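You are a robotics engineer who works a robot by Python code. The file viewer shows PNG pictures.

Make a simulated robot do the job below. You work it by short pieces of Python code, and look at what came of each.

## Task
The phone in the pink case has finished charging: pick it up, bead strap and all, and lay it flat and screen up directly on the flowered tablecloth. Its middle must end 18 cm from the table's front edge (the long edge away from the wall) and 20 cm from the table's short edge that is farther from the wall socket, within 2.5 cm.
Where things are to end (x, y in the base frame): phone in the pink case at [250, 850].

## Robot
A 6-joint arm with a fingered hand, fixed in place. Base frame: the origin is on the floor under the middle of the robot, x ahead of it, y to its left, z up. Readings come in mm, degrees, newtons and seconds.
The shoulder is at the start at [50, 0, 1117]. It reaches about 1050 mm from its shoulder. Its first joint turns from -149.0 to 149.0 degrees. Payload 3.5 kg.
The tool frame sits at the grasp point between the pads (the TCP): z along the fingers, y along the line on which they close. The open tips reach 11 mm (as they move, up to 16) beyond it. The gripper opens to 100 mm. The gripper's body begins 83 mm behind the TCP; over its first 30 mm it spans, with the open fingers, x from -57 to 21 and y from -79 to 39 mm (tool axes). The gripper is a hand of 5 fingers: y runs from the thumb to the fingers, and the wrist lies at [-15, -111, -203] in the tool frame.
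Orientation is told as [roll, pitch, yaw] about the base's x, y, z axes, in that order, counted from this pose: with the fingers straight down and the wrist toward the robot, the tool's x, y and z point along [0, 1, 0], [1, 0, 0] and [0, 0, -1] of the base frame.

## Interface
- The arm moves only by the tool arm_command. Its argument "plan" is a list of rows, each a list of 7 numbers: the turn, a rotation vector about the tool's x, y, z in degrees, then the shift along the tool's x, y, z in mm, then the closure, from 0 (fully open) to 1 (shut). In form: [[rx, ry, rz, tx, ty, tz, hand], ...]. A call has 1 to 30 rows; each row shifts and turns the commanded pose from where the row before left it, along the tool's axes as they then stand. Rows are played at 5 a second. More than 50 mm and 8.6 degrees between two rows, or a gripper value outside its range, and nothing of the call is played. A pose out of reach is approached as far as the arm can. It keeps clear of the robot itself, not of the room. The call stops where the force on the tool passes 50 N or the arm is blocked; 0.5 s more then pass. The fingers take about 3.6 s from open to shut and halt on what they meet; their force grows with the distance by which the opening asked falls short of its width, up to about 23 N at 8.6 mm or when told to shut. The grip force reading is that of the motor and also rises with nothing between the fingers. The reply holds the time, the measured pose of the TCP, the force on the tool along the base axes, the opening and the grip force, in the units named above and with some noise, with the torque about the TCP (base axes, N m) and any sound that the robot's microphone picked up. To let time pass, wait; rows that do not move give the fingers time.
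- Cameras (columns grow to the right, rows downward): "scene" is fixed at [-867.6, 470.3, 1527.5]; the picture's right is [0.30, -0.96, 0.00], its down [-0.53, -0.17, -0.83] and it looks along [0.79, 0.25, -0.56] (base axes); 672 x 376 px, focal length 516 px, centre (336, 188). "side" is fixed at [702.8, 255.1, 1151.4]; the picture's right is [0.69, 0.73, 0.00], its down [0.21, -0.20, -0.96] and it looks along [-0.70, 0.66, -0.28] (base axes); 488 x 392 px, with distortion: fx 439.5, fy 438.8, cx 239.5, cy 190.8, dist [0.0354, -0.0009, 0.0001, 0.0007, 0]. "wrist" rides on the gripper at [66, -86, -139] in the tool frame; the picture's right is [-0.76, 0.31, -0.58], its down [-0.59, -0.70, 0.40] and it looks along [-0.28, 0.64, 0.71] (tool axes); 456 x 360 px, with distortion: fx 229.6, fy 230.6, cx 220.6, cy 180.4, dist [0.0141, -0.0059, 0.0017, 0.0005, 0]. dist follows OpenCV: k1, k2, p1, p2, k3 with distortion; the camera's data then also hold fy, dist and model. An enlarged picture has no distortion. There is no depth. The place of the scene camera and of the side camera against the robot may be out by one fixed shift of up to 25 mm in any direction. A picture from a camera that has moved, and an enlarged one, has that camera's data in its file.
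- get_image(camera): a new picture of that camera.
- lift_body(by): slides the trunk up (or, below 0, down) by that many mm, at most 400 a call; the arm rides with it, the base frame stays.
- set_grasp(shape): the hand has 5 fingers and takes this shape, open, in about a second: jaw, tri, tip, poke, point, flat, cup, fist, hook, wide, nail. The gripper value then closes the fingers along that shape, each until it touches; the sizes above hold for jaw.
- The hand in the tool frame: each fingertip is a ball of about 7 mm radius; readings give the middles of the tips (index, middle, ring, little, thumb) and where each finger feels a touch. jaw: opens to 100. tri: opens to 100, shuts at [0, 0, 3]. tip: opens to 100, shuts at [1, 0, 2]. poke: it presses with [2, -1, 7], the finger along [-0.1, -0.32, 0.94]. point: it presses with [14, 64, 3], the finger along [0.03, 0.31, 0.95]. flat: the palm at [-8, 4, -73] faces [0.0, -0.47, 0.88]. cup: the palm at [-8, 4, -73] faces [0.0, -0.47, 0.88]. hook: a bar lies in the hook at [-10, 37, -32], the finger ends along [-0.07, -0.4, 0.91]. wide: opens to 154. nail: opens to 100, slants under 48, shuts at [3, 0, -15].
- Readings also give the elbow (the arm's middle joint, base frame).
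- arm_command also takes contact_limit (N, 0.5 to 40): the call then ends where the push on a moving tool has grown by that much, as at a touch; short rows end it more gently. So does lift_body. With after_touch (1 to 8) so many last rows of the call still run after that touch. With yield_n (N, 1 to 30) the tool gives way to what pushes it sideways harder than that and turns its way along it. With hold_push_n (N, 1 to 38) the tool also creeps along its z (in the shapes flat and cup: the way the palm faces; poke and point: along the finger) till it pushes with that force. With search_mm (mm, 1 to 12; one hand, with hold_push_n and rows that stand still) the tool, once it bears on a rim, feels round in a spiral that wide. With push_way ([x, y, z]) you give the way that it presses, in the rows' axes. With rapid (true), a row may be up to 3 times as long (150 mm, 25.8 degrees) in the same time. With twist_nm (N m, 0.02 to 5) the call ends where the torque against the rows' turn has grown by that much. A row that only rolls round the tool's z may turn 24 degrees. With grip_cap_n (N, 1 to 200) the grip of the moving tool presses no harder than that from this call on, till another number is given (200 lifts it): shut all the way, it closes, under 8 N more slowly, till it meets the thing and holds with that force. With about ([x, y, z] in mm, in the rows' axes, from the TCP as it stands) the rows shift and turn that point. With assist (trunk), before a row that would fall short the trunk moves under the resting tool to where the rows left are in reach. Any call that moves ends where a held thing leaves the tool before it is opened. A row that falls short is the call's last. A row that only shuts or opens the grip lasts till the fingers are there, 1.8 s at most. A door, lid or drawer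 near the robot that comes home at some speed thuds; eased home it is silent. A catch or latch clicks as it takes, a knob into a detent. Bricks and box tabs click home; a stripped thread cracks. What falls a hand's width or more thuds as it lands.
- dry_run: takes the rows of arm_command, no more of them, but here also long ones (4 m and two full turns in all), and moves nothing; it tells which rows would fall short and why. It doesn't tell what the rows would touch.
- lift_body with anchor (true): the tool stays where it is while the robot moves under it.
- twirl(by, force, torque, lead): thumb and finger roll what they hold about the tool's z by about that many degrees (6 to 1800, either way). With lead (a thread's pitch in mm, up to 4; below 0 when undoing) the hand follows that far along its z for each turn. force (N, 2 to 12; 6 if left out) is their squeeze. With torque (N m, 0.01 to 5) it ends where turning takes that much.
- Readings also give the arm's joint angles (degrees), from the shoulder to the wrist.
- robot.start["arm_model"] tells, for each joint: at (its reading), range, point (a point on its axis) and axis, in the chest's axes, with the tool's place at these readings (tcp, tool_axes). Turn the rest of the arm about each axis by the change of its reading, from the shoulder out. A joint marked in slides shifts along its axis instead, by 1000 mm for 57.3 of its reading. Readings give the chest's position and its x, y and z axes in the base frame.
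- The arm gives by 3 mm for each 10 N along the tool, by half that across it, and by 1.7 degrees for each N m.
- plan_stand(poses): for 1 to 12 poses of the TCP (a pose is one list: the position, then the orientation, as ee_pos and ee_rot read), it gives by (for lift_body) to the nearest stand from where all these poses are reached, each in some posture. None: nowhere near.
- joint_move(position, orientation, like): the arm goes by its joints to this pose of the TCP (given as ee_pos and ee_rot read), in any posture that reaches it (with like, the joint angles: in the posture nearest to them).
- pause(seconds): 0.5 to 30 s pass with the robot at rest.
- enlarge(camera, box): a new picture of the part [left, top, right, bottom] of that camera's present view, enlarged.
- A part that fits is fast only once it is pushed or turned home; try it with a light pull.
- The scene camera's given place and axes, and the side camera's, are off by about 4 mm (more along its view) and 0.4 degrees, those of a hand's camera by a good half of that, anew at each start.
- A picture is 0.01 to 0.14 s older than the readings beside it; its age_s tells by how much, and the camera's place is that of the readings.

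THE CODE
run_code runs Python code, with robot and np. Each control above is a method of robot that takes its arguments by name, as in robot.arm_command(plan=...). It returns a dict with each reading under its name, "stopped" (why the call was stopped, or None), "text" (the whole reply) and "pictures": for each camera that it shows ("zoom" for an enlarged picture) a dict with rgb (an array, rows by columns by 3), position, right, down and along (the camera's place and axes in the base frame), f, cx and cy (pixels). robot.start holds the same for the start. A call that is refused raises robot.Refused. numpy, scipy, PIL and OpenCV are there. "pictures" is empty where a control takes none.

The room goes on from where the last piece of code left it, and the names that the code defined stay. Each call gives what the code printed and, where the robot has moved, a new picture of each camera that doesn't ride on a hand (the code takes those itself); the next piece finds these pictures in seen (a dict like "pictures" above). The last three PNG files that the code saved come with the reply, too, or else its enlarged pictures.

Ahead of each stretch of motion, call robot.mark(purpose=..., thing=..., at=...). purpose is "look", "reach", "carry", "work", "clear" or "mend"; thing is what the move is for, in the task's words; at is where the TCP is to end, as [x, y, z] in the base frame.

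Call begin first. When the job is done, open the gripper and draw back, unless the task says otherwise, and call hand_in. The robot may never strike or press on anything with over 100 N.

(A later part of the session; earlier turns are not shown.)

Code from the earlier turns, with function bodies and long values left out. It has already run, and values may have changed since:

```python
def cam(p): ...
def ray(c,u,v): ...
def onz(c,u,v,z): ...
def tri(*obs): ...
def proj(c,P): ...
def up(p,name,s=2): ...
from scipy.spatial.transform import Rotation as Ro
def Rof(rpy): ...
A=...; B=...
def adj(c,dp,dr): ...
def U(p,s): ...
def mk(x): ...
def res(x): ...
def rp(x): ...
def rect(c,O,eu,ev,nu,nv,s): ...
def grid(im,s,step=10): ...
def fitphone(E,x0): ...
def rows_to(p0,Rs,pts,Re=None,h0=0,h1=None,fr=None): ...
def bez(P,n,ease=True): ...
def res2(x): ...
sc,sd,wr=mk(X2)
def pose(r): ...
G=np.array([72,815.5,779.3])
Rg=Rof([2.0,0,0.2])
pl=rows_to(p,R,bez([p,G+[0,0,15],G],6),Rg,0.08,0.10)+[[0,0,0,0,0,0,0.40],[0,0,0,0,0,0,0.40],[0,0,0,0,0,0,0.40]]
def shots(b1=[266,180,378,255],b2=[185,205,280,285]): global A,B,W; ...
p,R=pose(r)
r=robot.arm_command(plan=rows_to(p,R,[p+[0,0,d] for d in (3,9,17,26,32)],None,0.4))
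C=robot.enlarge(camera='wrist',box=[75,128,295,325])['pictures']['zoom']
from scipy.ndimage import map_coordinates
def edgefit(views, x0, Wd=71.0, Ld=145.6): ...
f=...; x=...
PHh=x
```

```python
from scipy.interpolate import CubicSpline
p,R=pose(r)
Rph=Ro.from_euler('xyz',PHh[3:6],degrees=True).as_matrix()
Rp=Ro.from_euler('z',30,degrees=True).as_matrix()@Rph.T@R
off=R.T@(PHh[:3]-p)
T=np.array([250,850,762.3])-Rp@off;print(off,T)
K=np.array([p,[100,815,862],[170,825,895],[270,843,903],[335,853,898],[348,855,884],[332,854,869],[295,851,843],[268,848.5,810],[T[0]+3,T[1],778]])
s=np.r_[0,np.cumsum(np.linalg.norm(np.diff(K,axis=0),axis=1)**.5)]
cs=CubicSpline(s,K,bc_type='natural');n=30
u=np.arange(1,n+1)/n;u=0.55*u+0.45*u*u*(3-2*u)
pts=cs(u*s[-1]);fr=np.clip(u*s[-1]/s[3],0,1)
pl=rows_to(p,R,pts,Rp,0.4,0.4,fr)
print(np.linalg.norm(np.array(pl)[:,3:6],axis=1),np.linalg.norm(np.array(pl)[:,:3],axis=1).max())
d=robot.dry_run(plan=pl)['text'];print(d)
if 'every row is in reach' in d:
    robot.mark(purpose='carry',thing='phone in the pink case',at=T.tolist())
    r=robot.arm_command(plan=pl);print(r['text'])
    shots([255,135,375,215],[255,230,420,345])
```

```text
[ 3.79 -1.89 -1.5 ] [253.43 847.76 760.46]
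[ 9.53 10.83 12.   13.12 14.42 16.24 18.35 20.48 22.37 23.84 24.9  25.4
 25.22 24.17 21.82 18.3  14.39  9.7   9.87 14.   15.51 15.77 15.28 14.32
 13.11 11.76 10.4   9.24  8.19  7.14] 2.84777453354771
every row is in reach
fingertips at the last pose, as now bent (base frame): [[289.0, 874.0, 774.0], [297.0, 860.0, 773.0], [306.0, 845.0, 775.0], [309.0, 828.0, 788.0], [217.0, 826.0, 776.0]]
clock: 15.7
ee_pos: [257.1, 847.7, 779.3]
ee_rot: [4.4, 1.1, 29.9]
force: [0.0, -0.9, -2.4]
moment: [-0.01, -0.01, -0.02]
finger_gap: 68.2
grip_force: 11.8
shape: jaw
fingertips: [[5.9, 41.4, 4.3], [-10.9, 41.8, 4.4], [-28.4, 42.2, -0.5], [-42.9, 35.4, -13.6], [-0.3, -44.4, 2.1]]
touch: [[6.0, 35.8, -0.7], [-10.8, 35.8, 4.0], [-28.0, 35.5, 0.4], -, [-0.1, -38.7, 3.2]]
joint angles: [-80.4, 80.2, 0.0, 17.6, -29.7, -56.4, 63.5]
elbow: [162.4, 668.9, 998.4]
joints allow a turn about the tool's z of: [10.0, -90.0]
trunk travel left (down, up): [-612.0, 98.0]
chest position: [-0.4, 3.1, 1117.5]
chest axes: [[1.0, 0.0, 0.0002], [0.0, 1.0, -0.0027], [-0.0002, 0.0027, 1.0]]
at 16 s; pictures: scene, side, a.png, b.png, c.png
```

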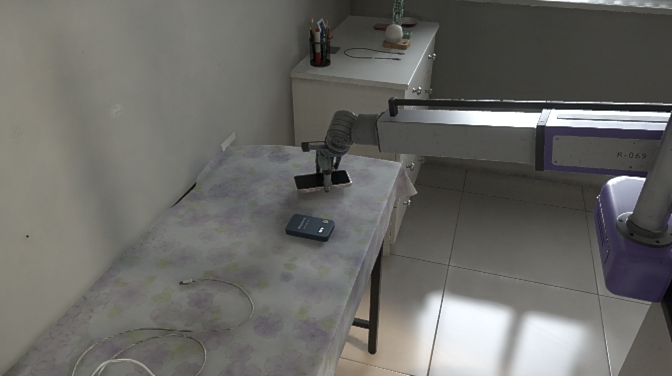

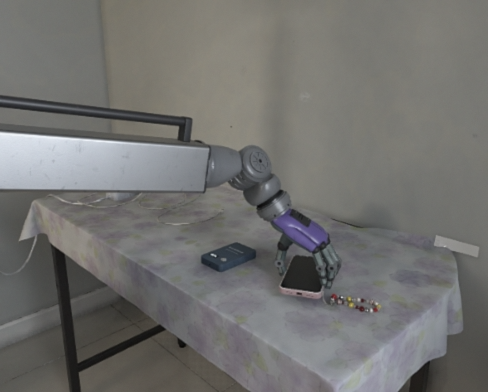

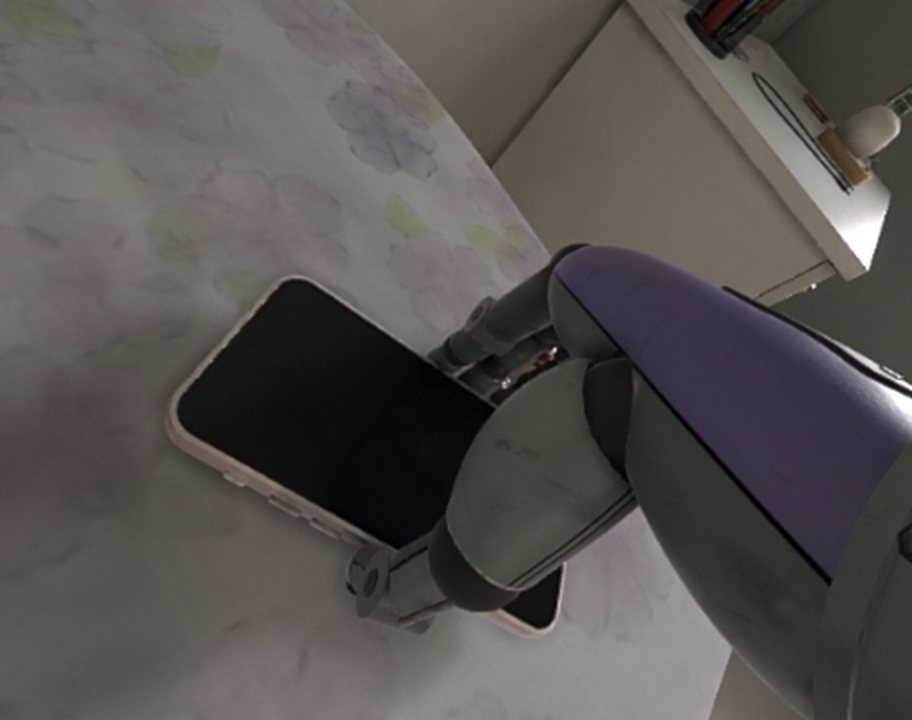

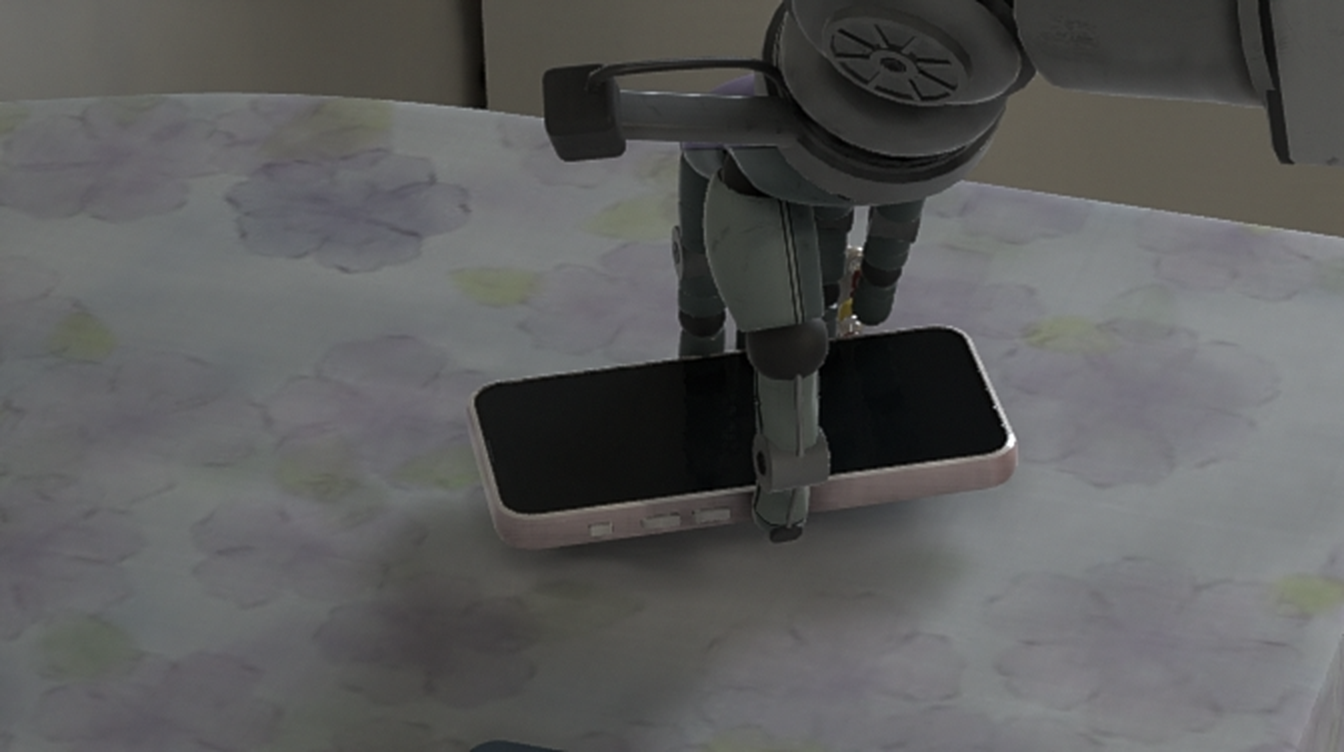

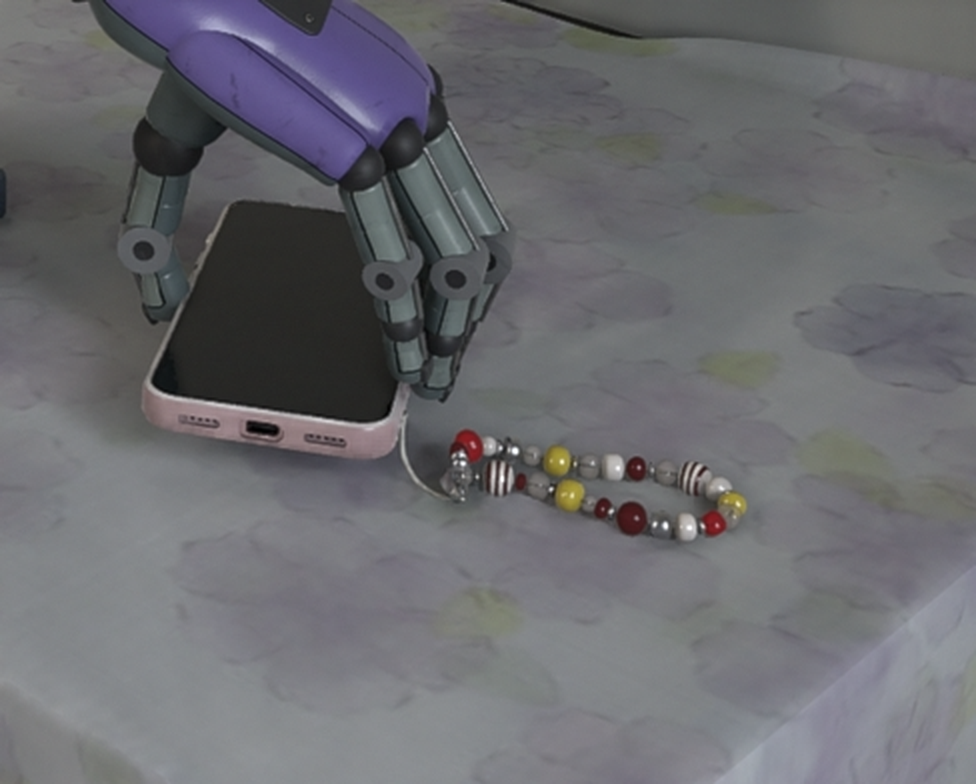

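```python
p,R=pose(r);tp=p+np.array(r['fingertips'])@R.T;print(tp)
for k,q in {'red':(467,444),'y1':(557,461),'s2':(694,478),'y2':(732,504),'dr':(632,517),'y3':(569,494),'s1':(498,478),'cap':(455,488)}.items():print(k,onz(sd(B),*U(q,2),755))
x,f=edgefit([(sc(A),{'L':[-55,-40,-25,25,40,55],'R':[-58,-45,30,58],'B':[-20,0,20],'T':[-20,0,20]}),(sd(B),{'L':[-55,-45,-35,30,50],'B':[-20,0,20],'T':[-15,0,15]})],np.r_[p+R@off,0,0,30]);print(x,f)
B2=robot.enlarge(camera='side',box=[305,262,390,330])['pictures']['zoom'];up(B2,'a.png',2)
C2=robot.enlarge(camera='wrist',box=[205,145,305,225])['pictures']['zoom'];up(C2,'b.png',2)
```

```text
[[289.82 873.68 774.67]
 [298.49 859.35 773.28]
 [307.78 844.14 776.81]
 [309.8  827.46 788.89]
 [218.65 825.43 778.04]]
red [319.05 851.13 755.  ]
y1 [343.38 862.43 755.  ]
s2 [376.67 883.56 755.  ]
y2 [391.89 878.72 755.  ]
dr [375.8  851.47 755.  ]
y3 [356.33 849.03 755.  ]
s1 [336.9  841.44 755.  ]
cap [331.48 827.55 755.  ]
[255.76 850.49 779.35  -0.75   0.51  29.6   71.39 145.46] [-0.01 -0.01 -0.01  0.19  0.08  0.38  0.06  0.06 -0.14 -0.3  -0.31 -0.32
  0.23  0.22 -0.12  0.14  0.02 -0.1  -0.38 -0.02  0.34  0.24  0.13  0.07
 -0.39 -0.06]
at 16 s; pictures: a.png, b.png
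```

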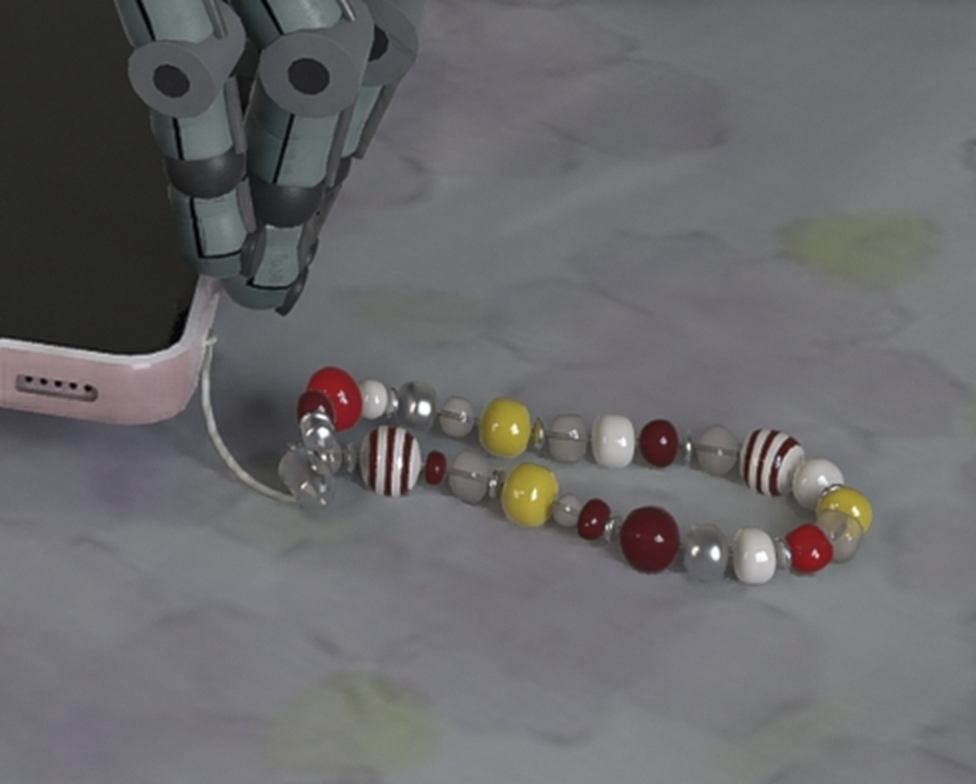

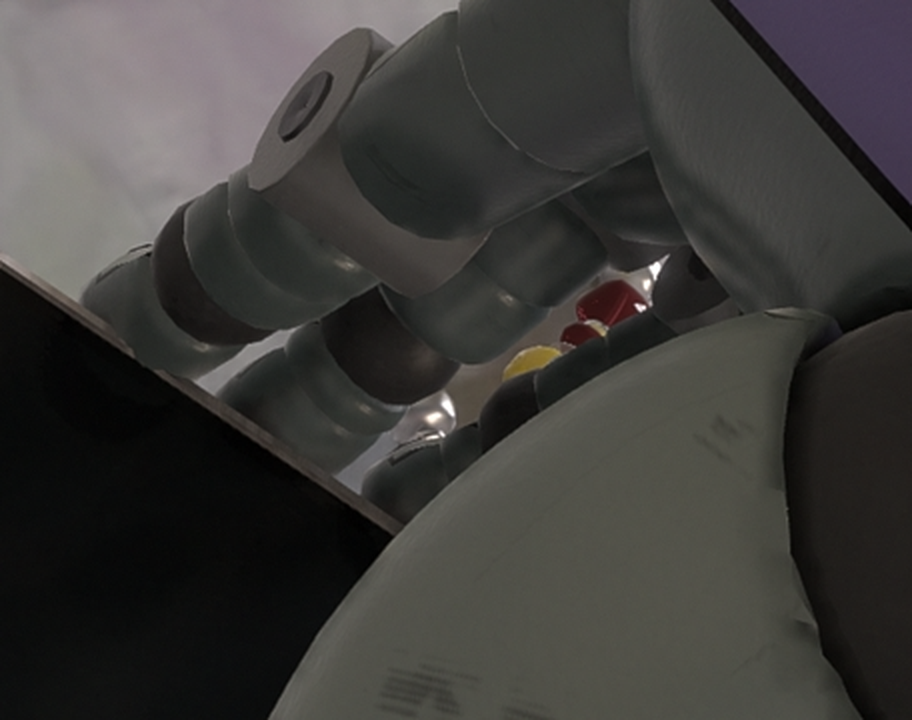

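```python
robot.mark(purpose='carry',thing='phone in the pink case',at=(p+[-6,-1,-18]).tolist())
pts=[p+d for d in ([-2.5,-.4,-3.5],[-4.5,-.8,-7],[-5.7,-1,-10.5],[-6,-1,-13],[-6,-1,-14.5],[-6,-1,-16],[-6,-1,-17],[-6,-1,-18],[-6,-1,-19],[-6,-1,-20],[-6,-1,-21],[-6,-1,-22])]
r=robot.arm_command(plan=rows_to(p,R,pts,None,0.4),contact_limit=4);print(r['text'])
shots([275,150,375,215],[265,240,390,330])
```

```text
clock: 17.9
ee_pos: [249.3, 847.5, 763.6]
ee_rot: [4.4, 1.0, 29.9]
force: [0.2, 0.0, -1.1]
moment: [-0.02, -0.06, 0.0]
finger_gap: 65.7
grip_force: 12.3
shape: jaw
fingertips: [[6.0, 40.4, 2.6], [-11.4, 41.5, 3.4], [-28.2, 41.6, -0.3], [-42.3, 34.8, -13.1], [0.3, -44.5, 2.9]]
touch: [[6.8, 36.1, 0.0], [-10.6, 35.8, 4.2], [-28.6, 36.4, -0.1], -, [0.5, -39.4, 3.2]]
joint angles: [-80.9, 79.1, 0.0, 17.7, -30.4, -55.6, 64.7]
elbow: [158.8, 668.4, 987.3]
joints allow a turn about the tool's z of: [10.0, -90.0]
trunk travel left (down, up): [-613.0, 97.0]
chest position: [-0.5, 3.0, 1117.5]
chest axes: [[1.0, 0.0, 0.0002], [0.0, 1.0, -0.0027], [-0.0002, 0.0027, 1.0]]
stopped in row 9: the force on the tool changed by as much as was asked; the commanded pose now lies on the row's line, as far along as the tool got
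at 18 s; pictures: scene, side, a.png, b.png, c.png
```

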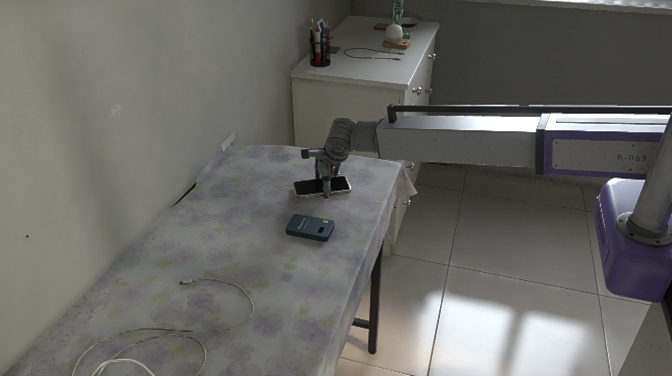

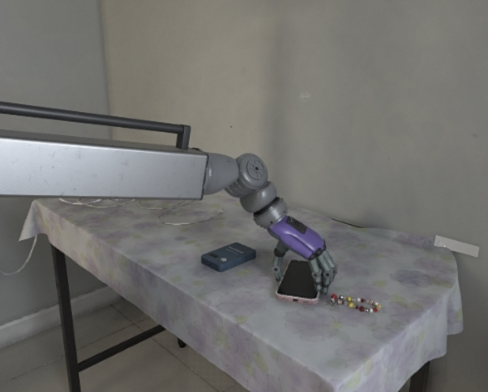

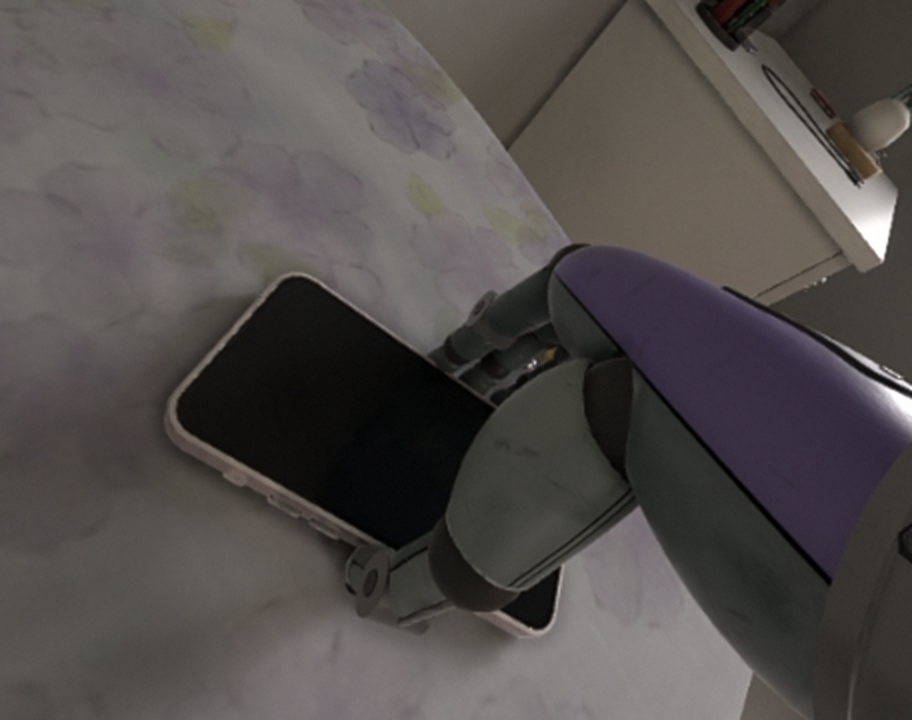

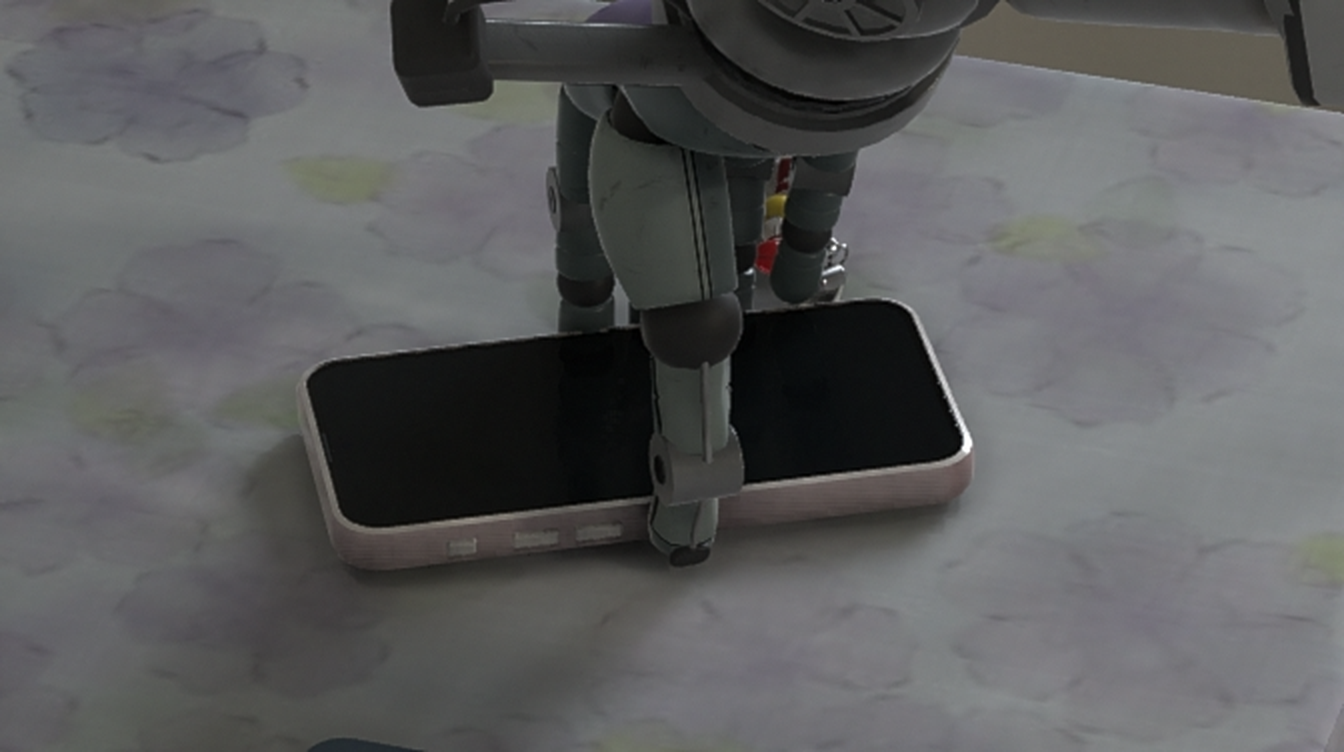

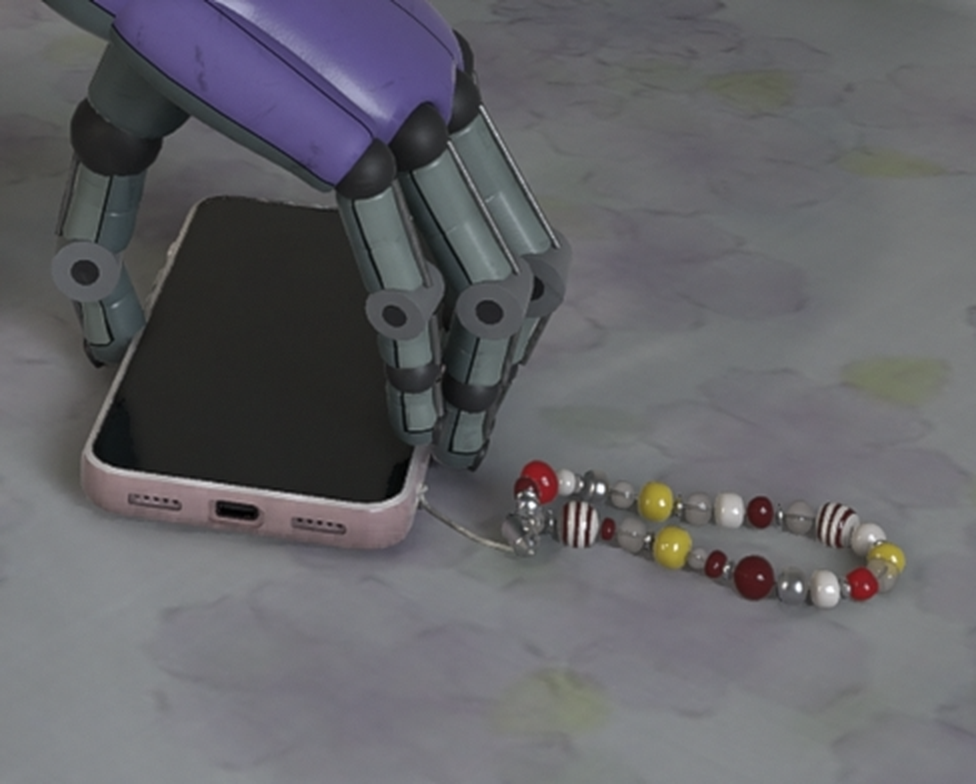

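```python
p,R=pose(r);Q=p+[-15,-55,135]
robot.mark(purpose='clear',thing='phone in the pink case',at=Q.tolist())
pl=[[0,0,0,0,0,0,0.14]]+rows_to(p,R,bez([p,p+[0,0,90],Q],10),None,0.14,0.0)
d=robot.dry_run(plan=pl)['text'];print(d)
if 'every row is in reach' in d:
    r=robot.arm_command(plan=pl);print(r['text'])
    shots([275,150,375,215],[265,240,390,330])
    x,f=edgefit([(sc(A),{'L':[-55,-40,-25,25,40,55],'R':[-58,-45,30,58],'B':[-20,0,20],'T':[-20,0,20]}),(sd(B),{'L':[-55,-45,-35,30,50],'R':[-55,-20,20,50],'B':[-20,0,20],'T':[-15,0,15]})],[248,850,763,0,0,29.6]);print(x,f)
```

```text
every row is in reach
fingertips at the last pose, as now bent (base frame): [[267.0, 818.0, 895.0], [275.0, 803.0, 892.0], [284.0, 788.0, 895.0], [286.0, 772.0, 907.0], [196.0, 770.0, 896.0]]
clock: 21.1
ee_pos: [234.8, 791.6, 896.4]
ee_rot: [4.5, 1.2, 29.9]
force: [-0.4, 0.2, 0.9]
moment: [0.01, 0.02, 0.01]
finger_gap: 99.8
grip_force: 0.1
shape: jaw
fingertips: [[6.2, 55.6, -0.5], [-10.3, 57.0, 4.0], [-27.4, 57.0, 0.0], [-43.4, 53.4, -21.2], [0.5, -57.5, 3.5]]
joint angles: [-81.4, 88.8, 0.0, 13.6, -27.8, -64.3, 59.8]
elbow: [142.4, 608.5, 1104.6]
joints allow a turn about the tool's z of: [50.0, -130.0]
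trunk travel left (down, up): [-613.0, 97.0]
chest position: [-0.6, 2.7, 1117.5]
chest axes: [[1.0, 0.0, 0.0003], [0.0, 1.0, -0.0024], [-0.0003, 0.0024, 1.0]]
[247.63 849.6  762.4   -0.03   0.26  29.62  70.89 145.59] [ 0.01  0.1   0.02  0.03  0.11  0.2   0.02  0.12 -0.07 -0.27 -0.27 -0.21
 -0.03  0.16  0.26  0.07 -0.01 -0.1  -0.15  0.08  0.07 -0.13 -0.12 -0.03
  0.14  0.16  0.2   0.15 -0.17 -0.41  0.08]
at 21 s; pictures: scene, side, a.png, b.png, c.png
```

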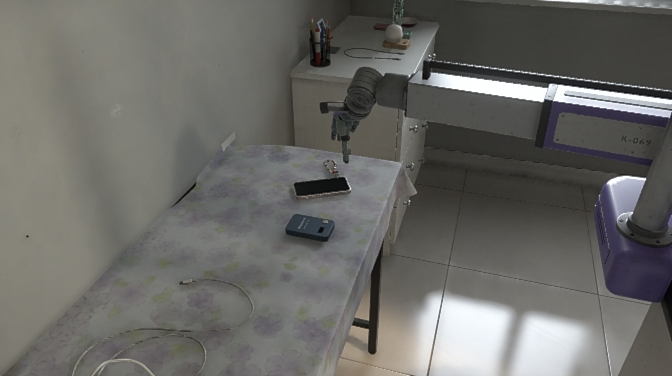

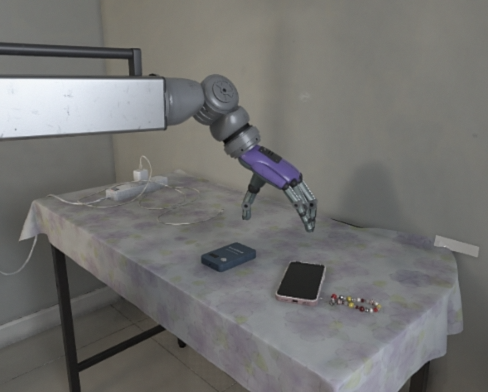

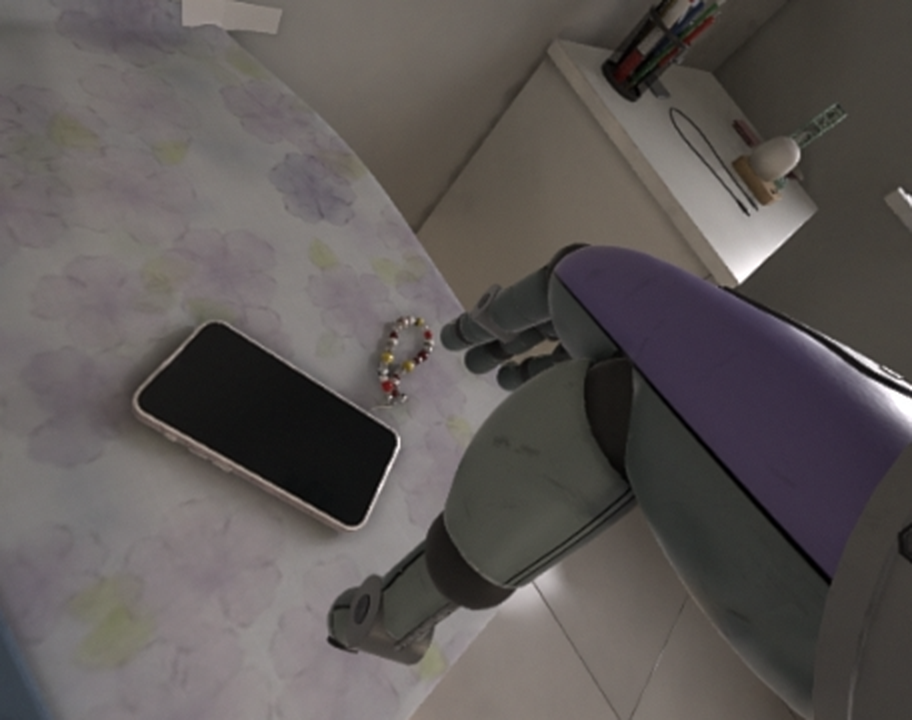

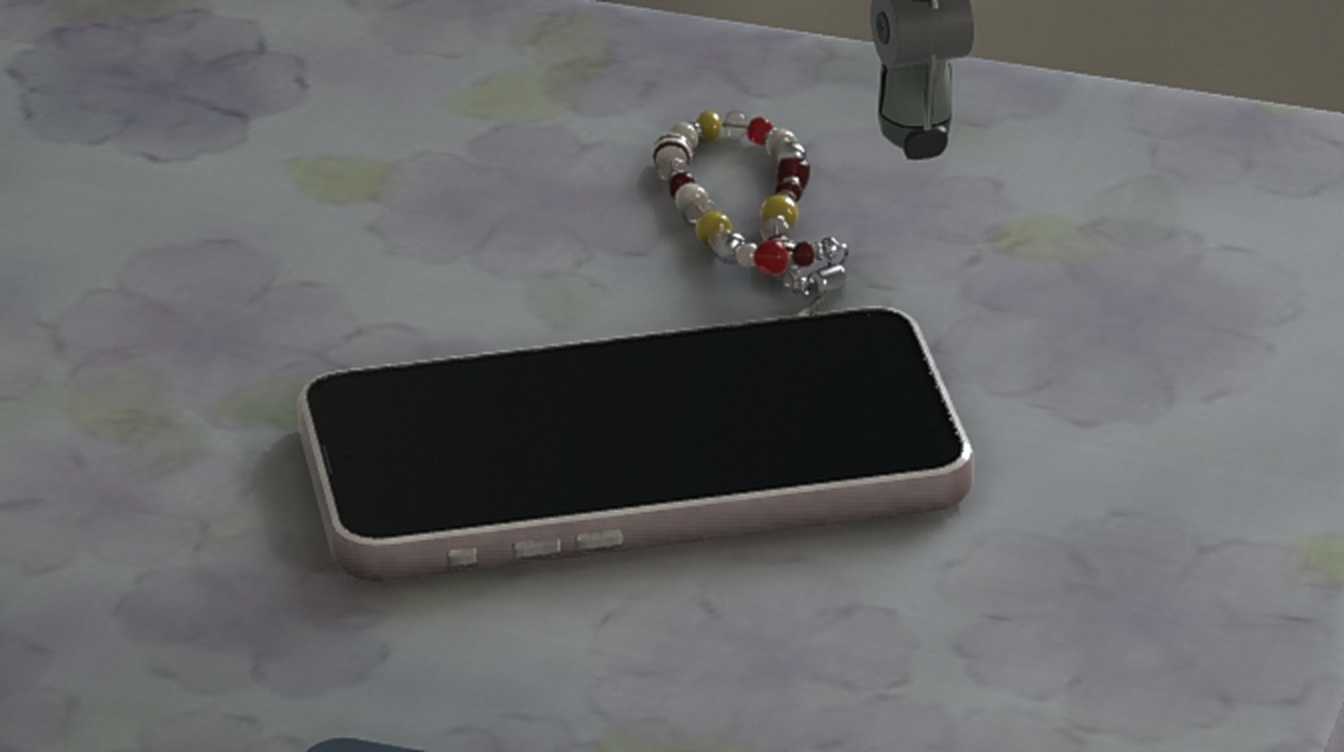

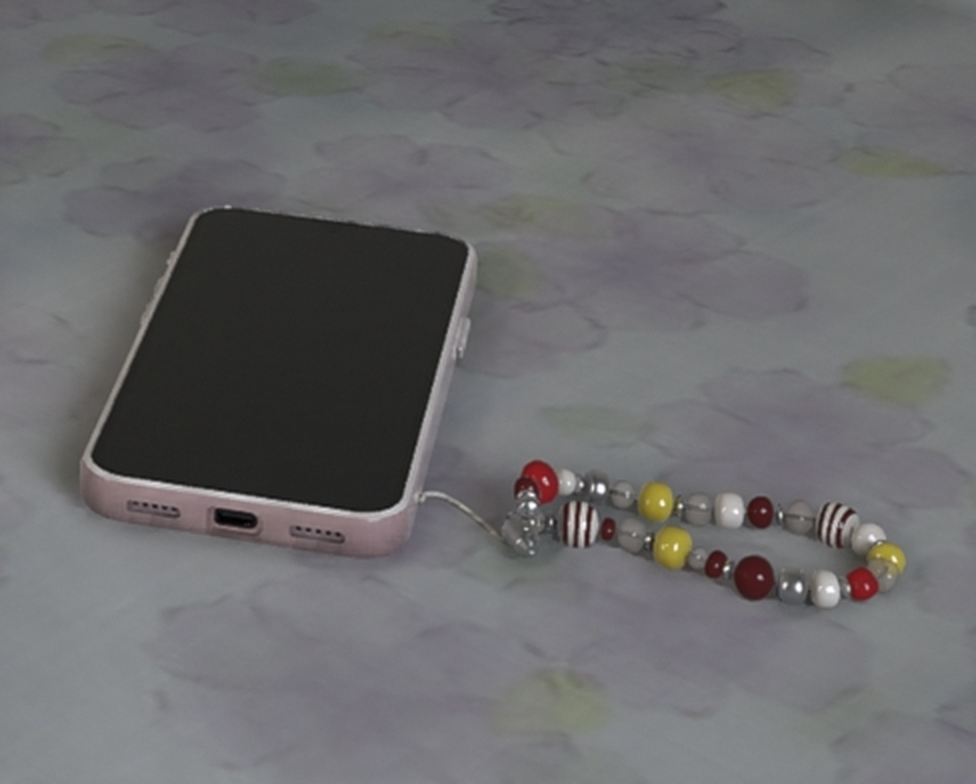

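Request:
hand_in()

```text
Handed in.
```

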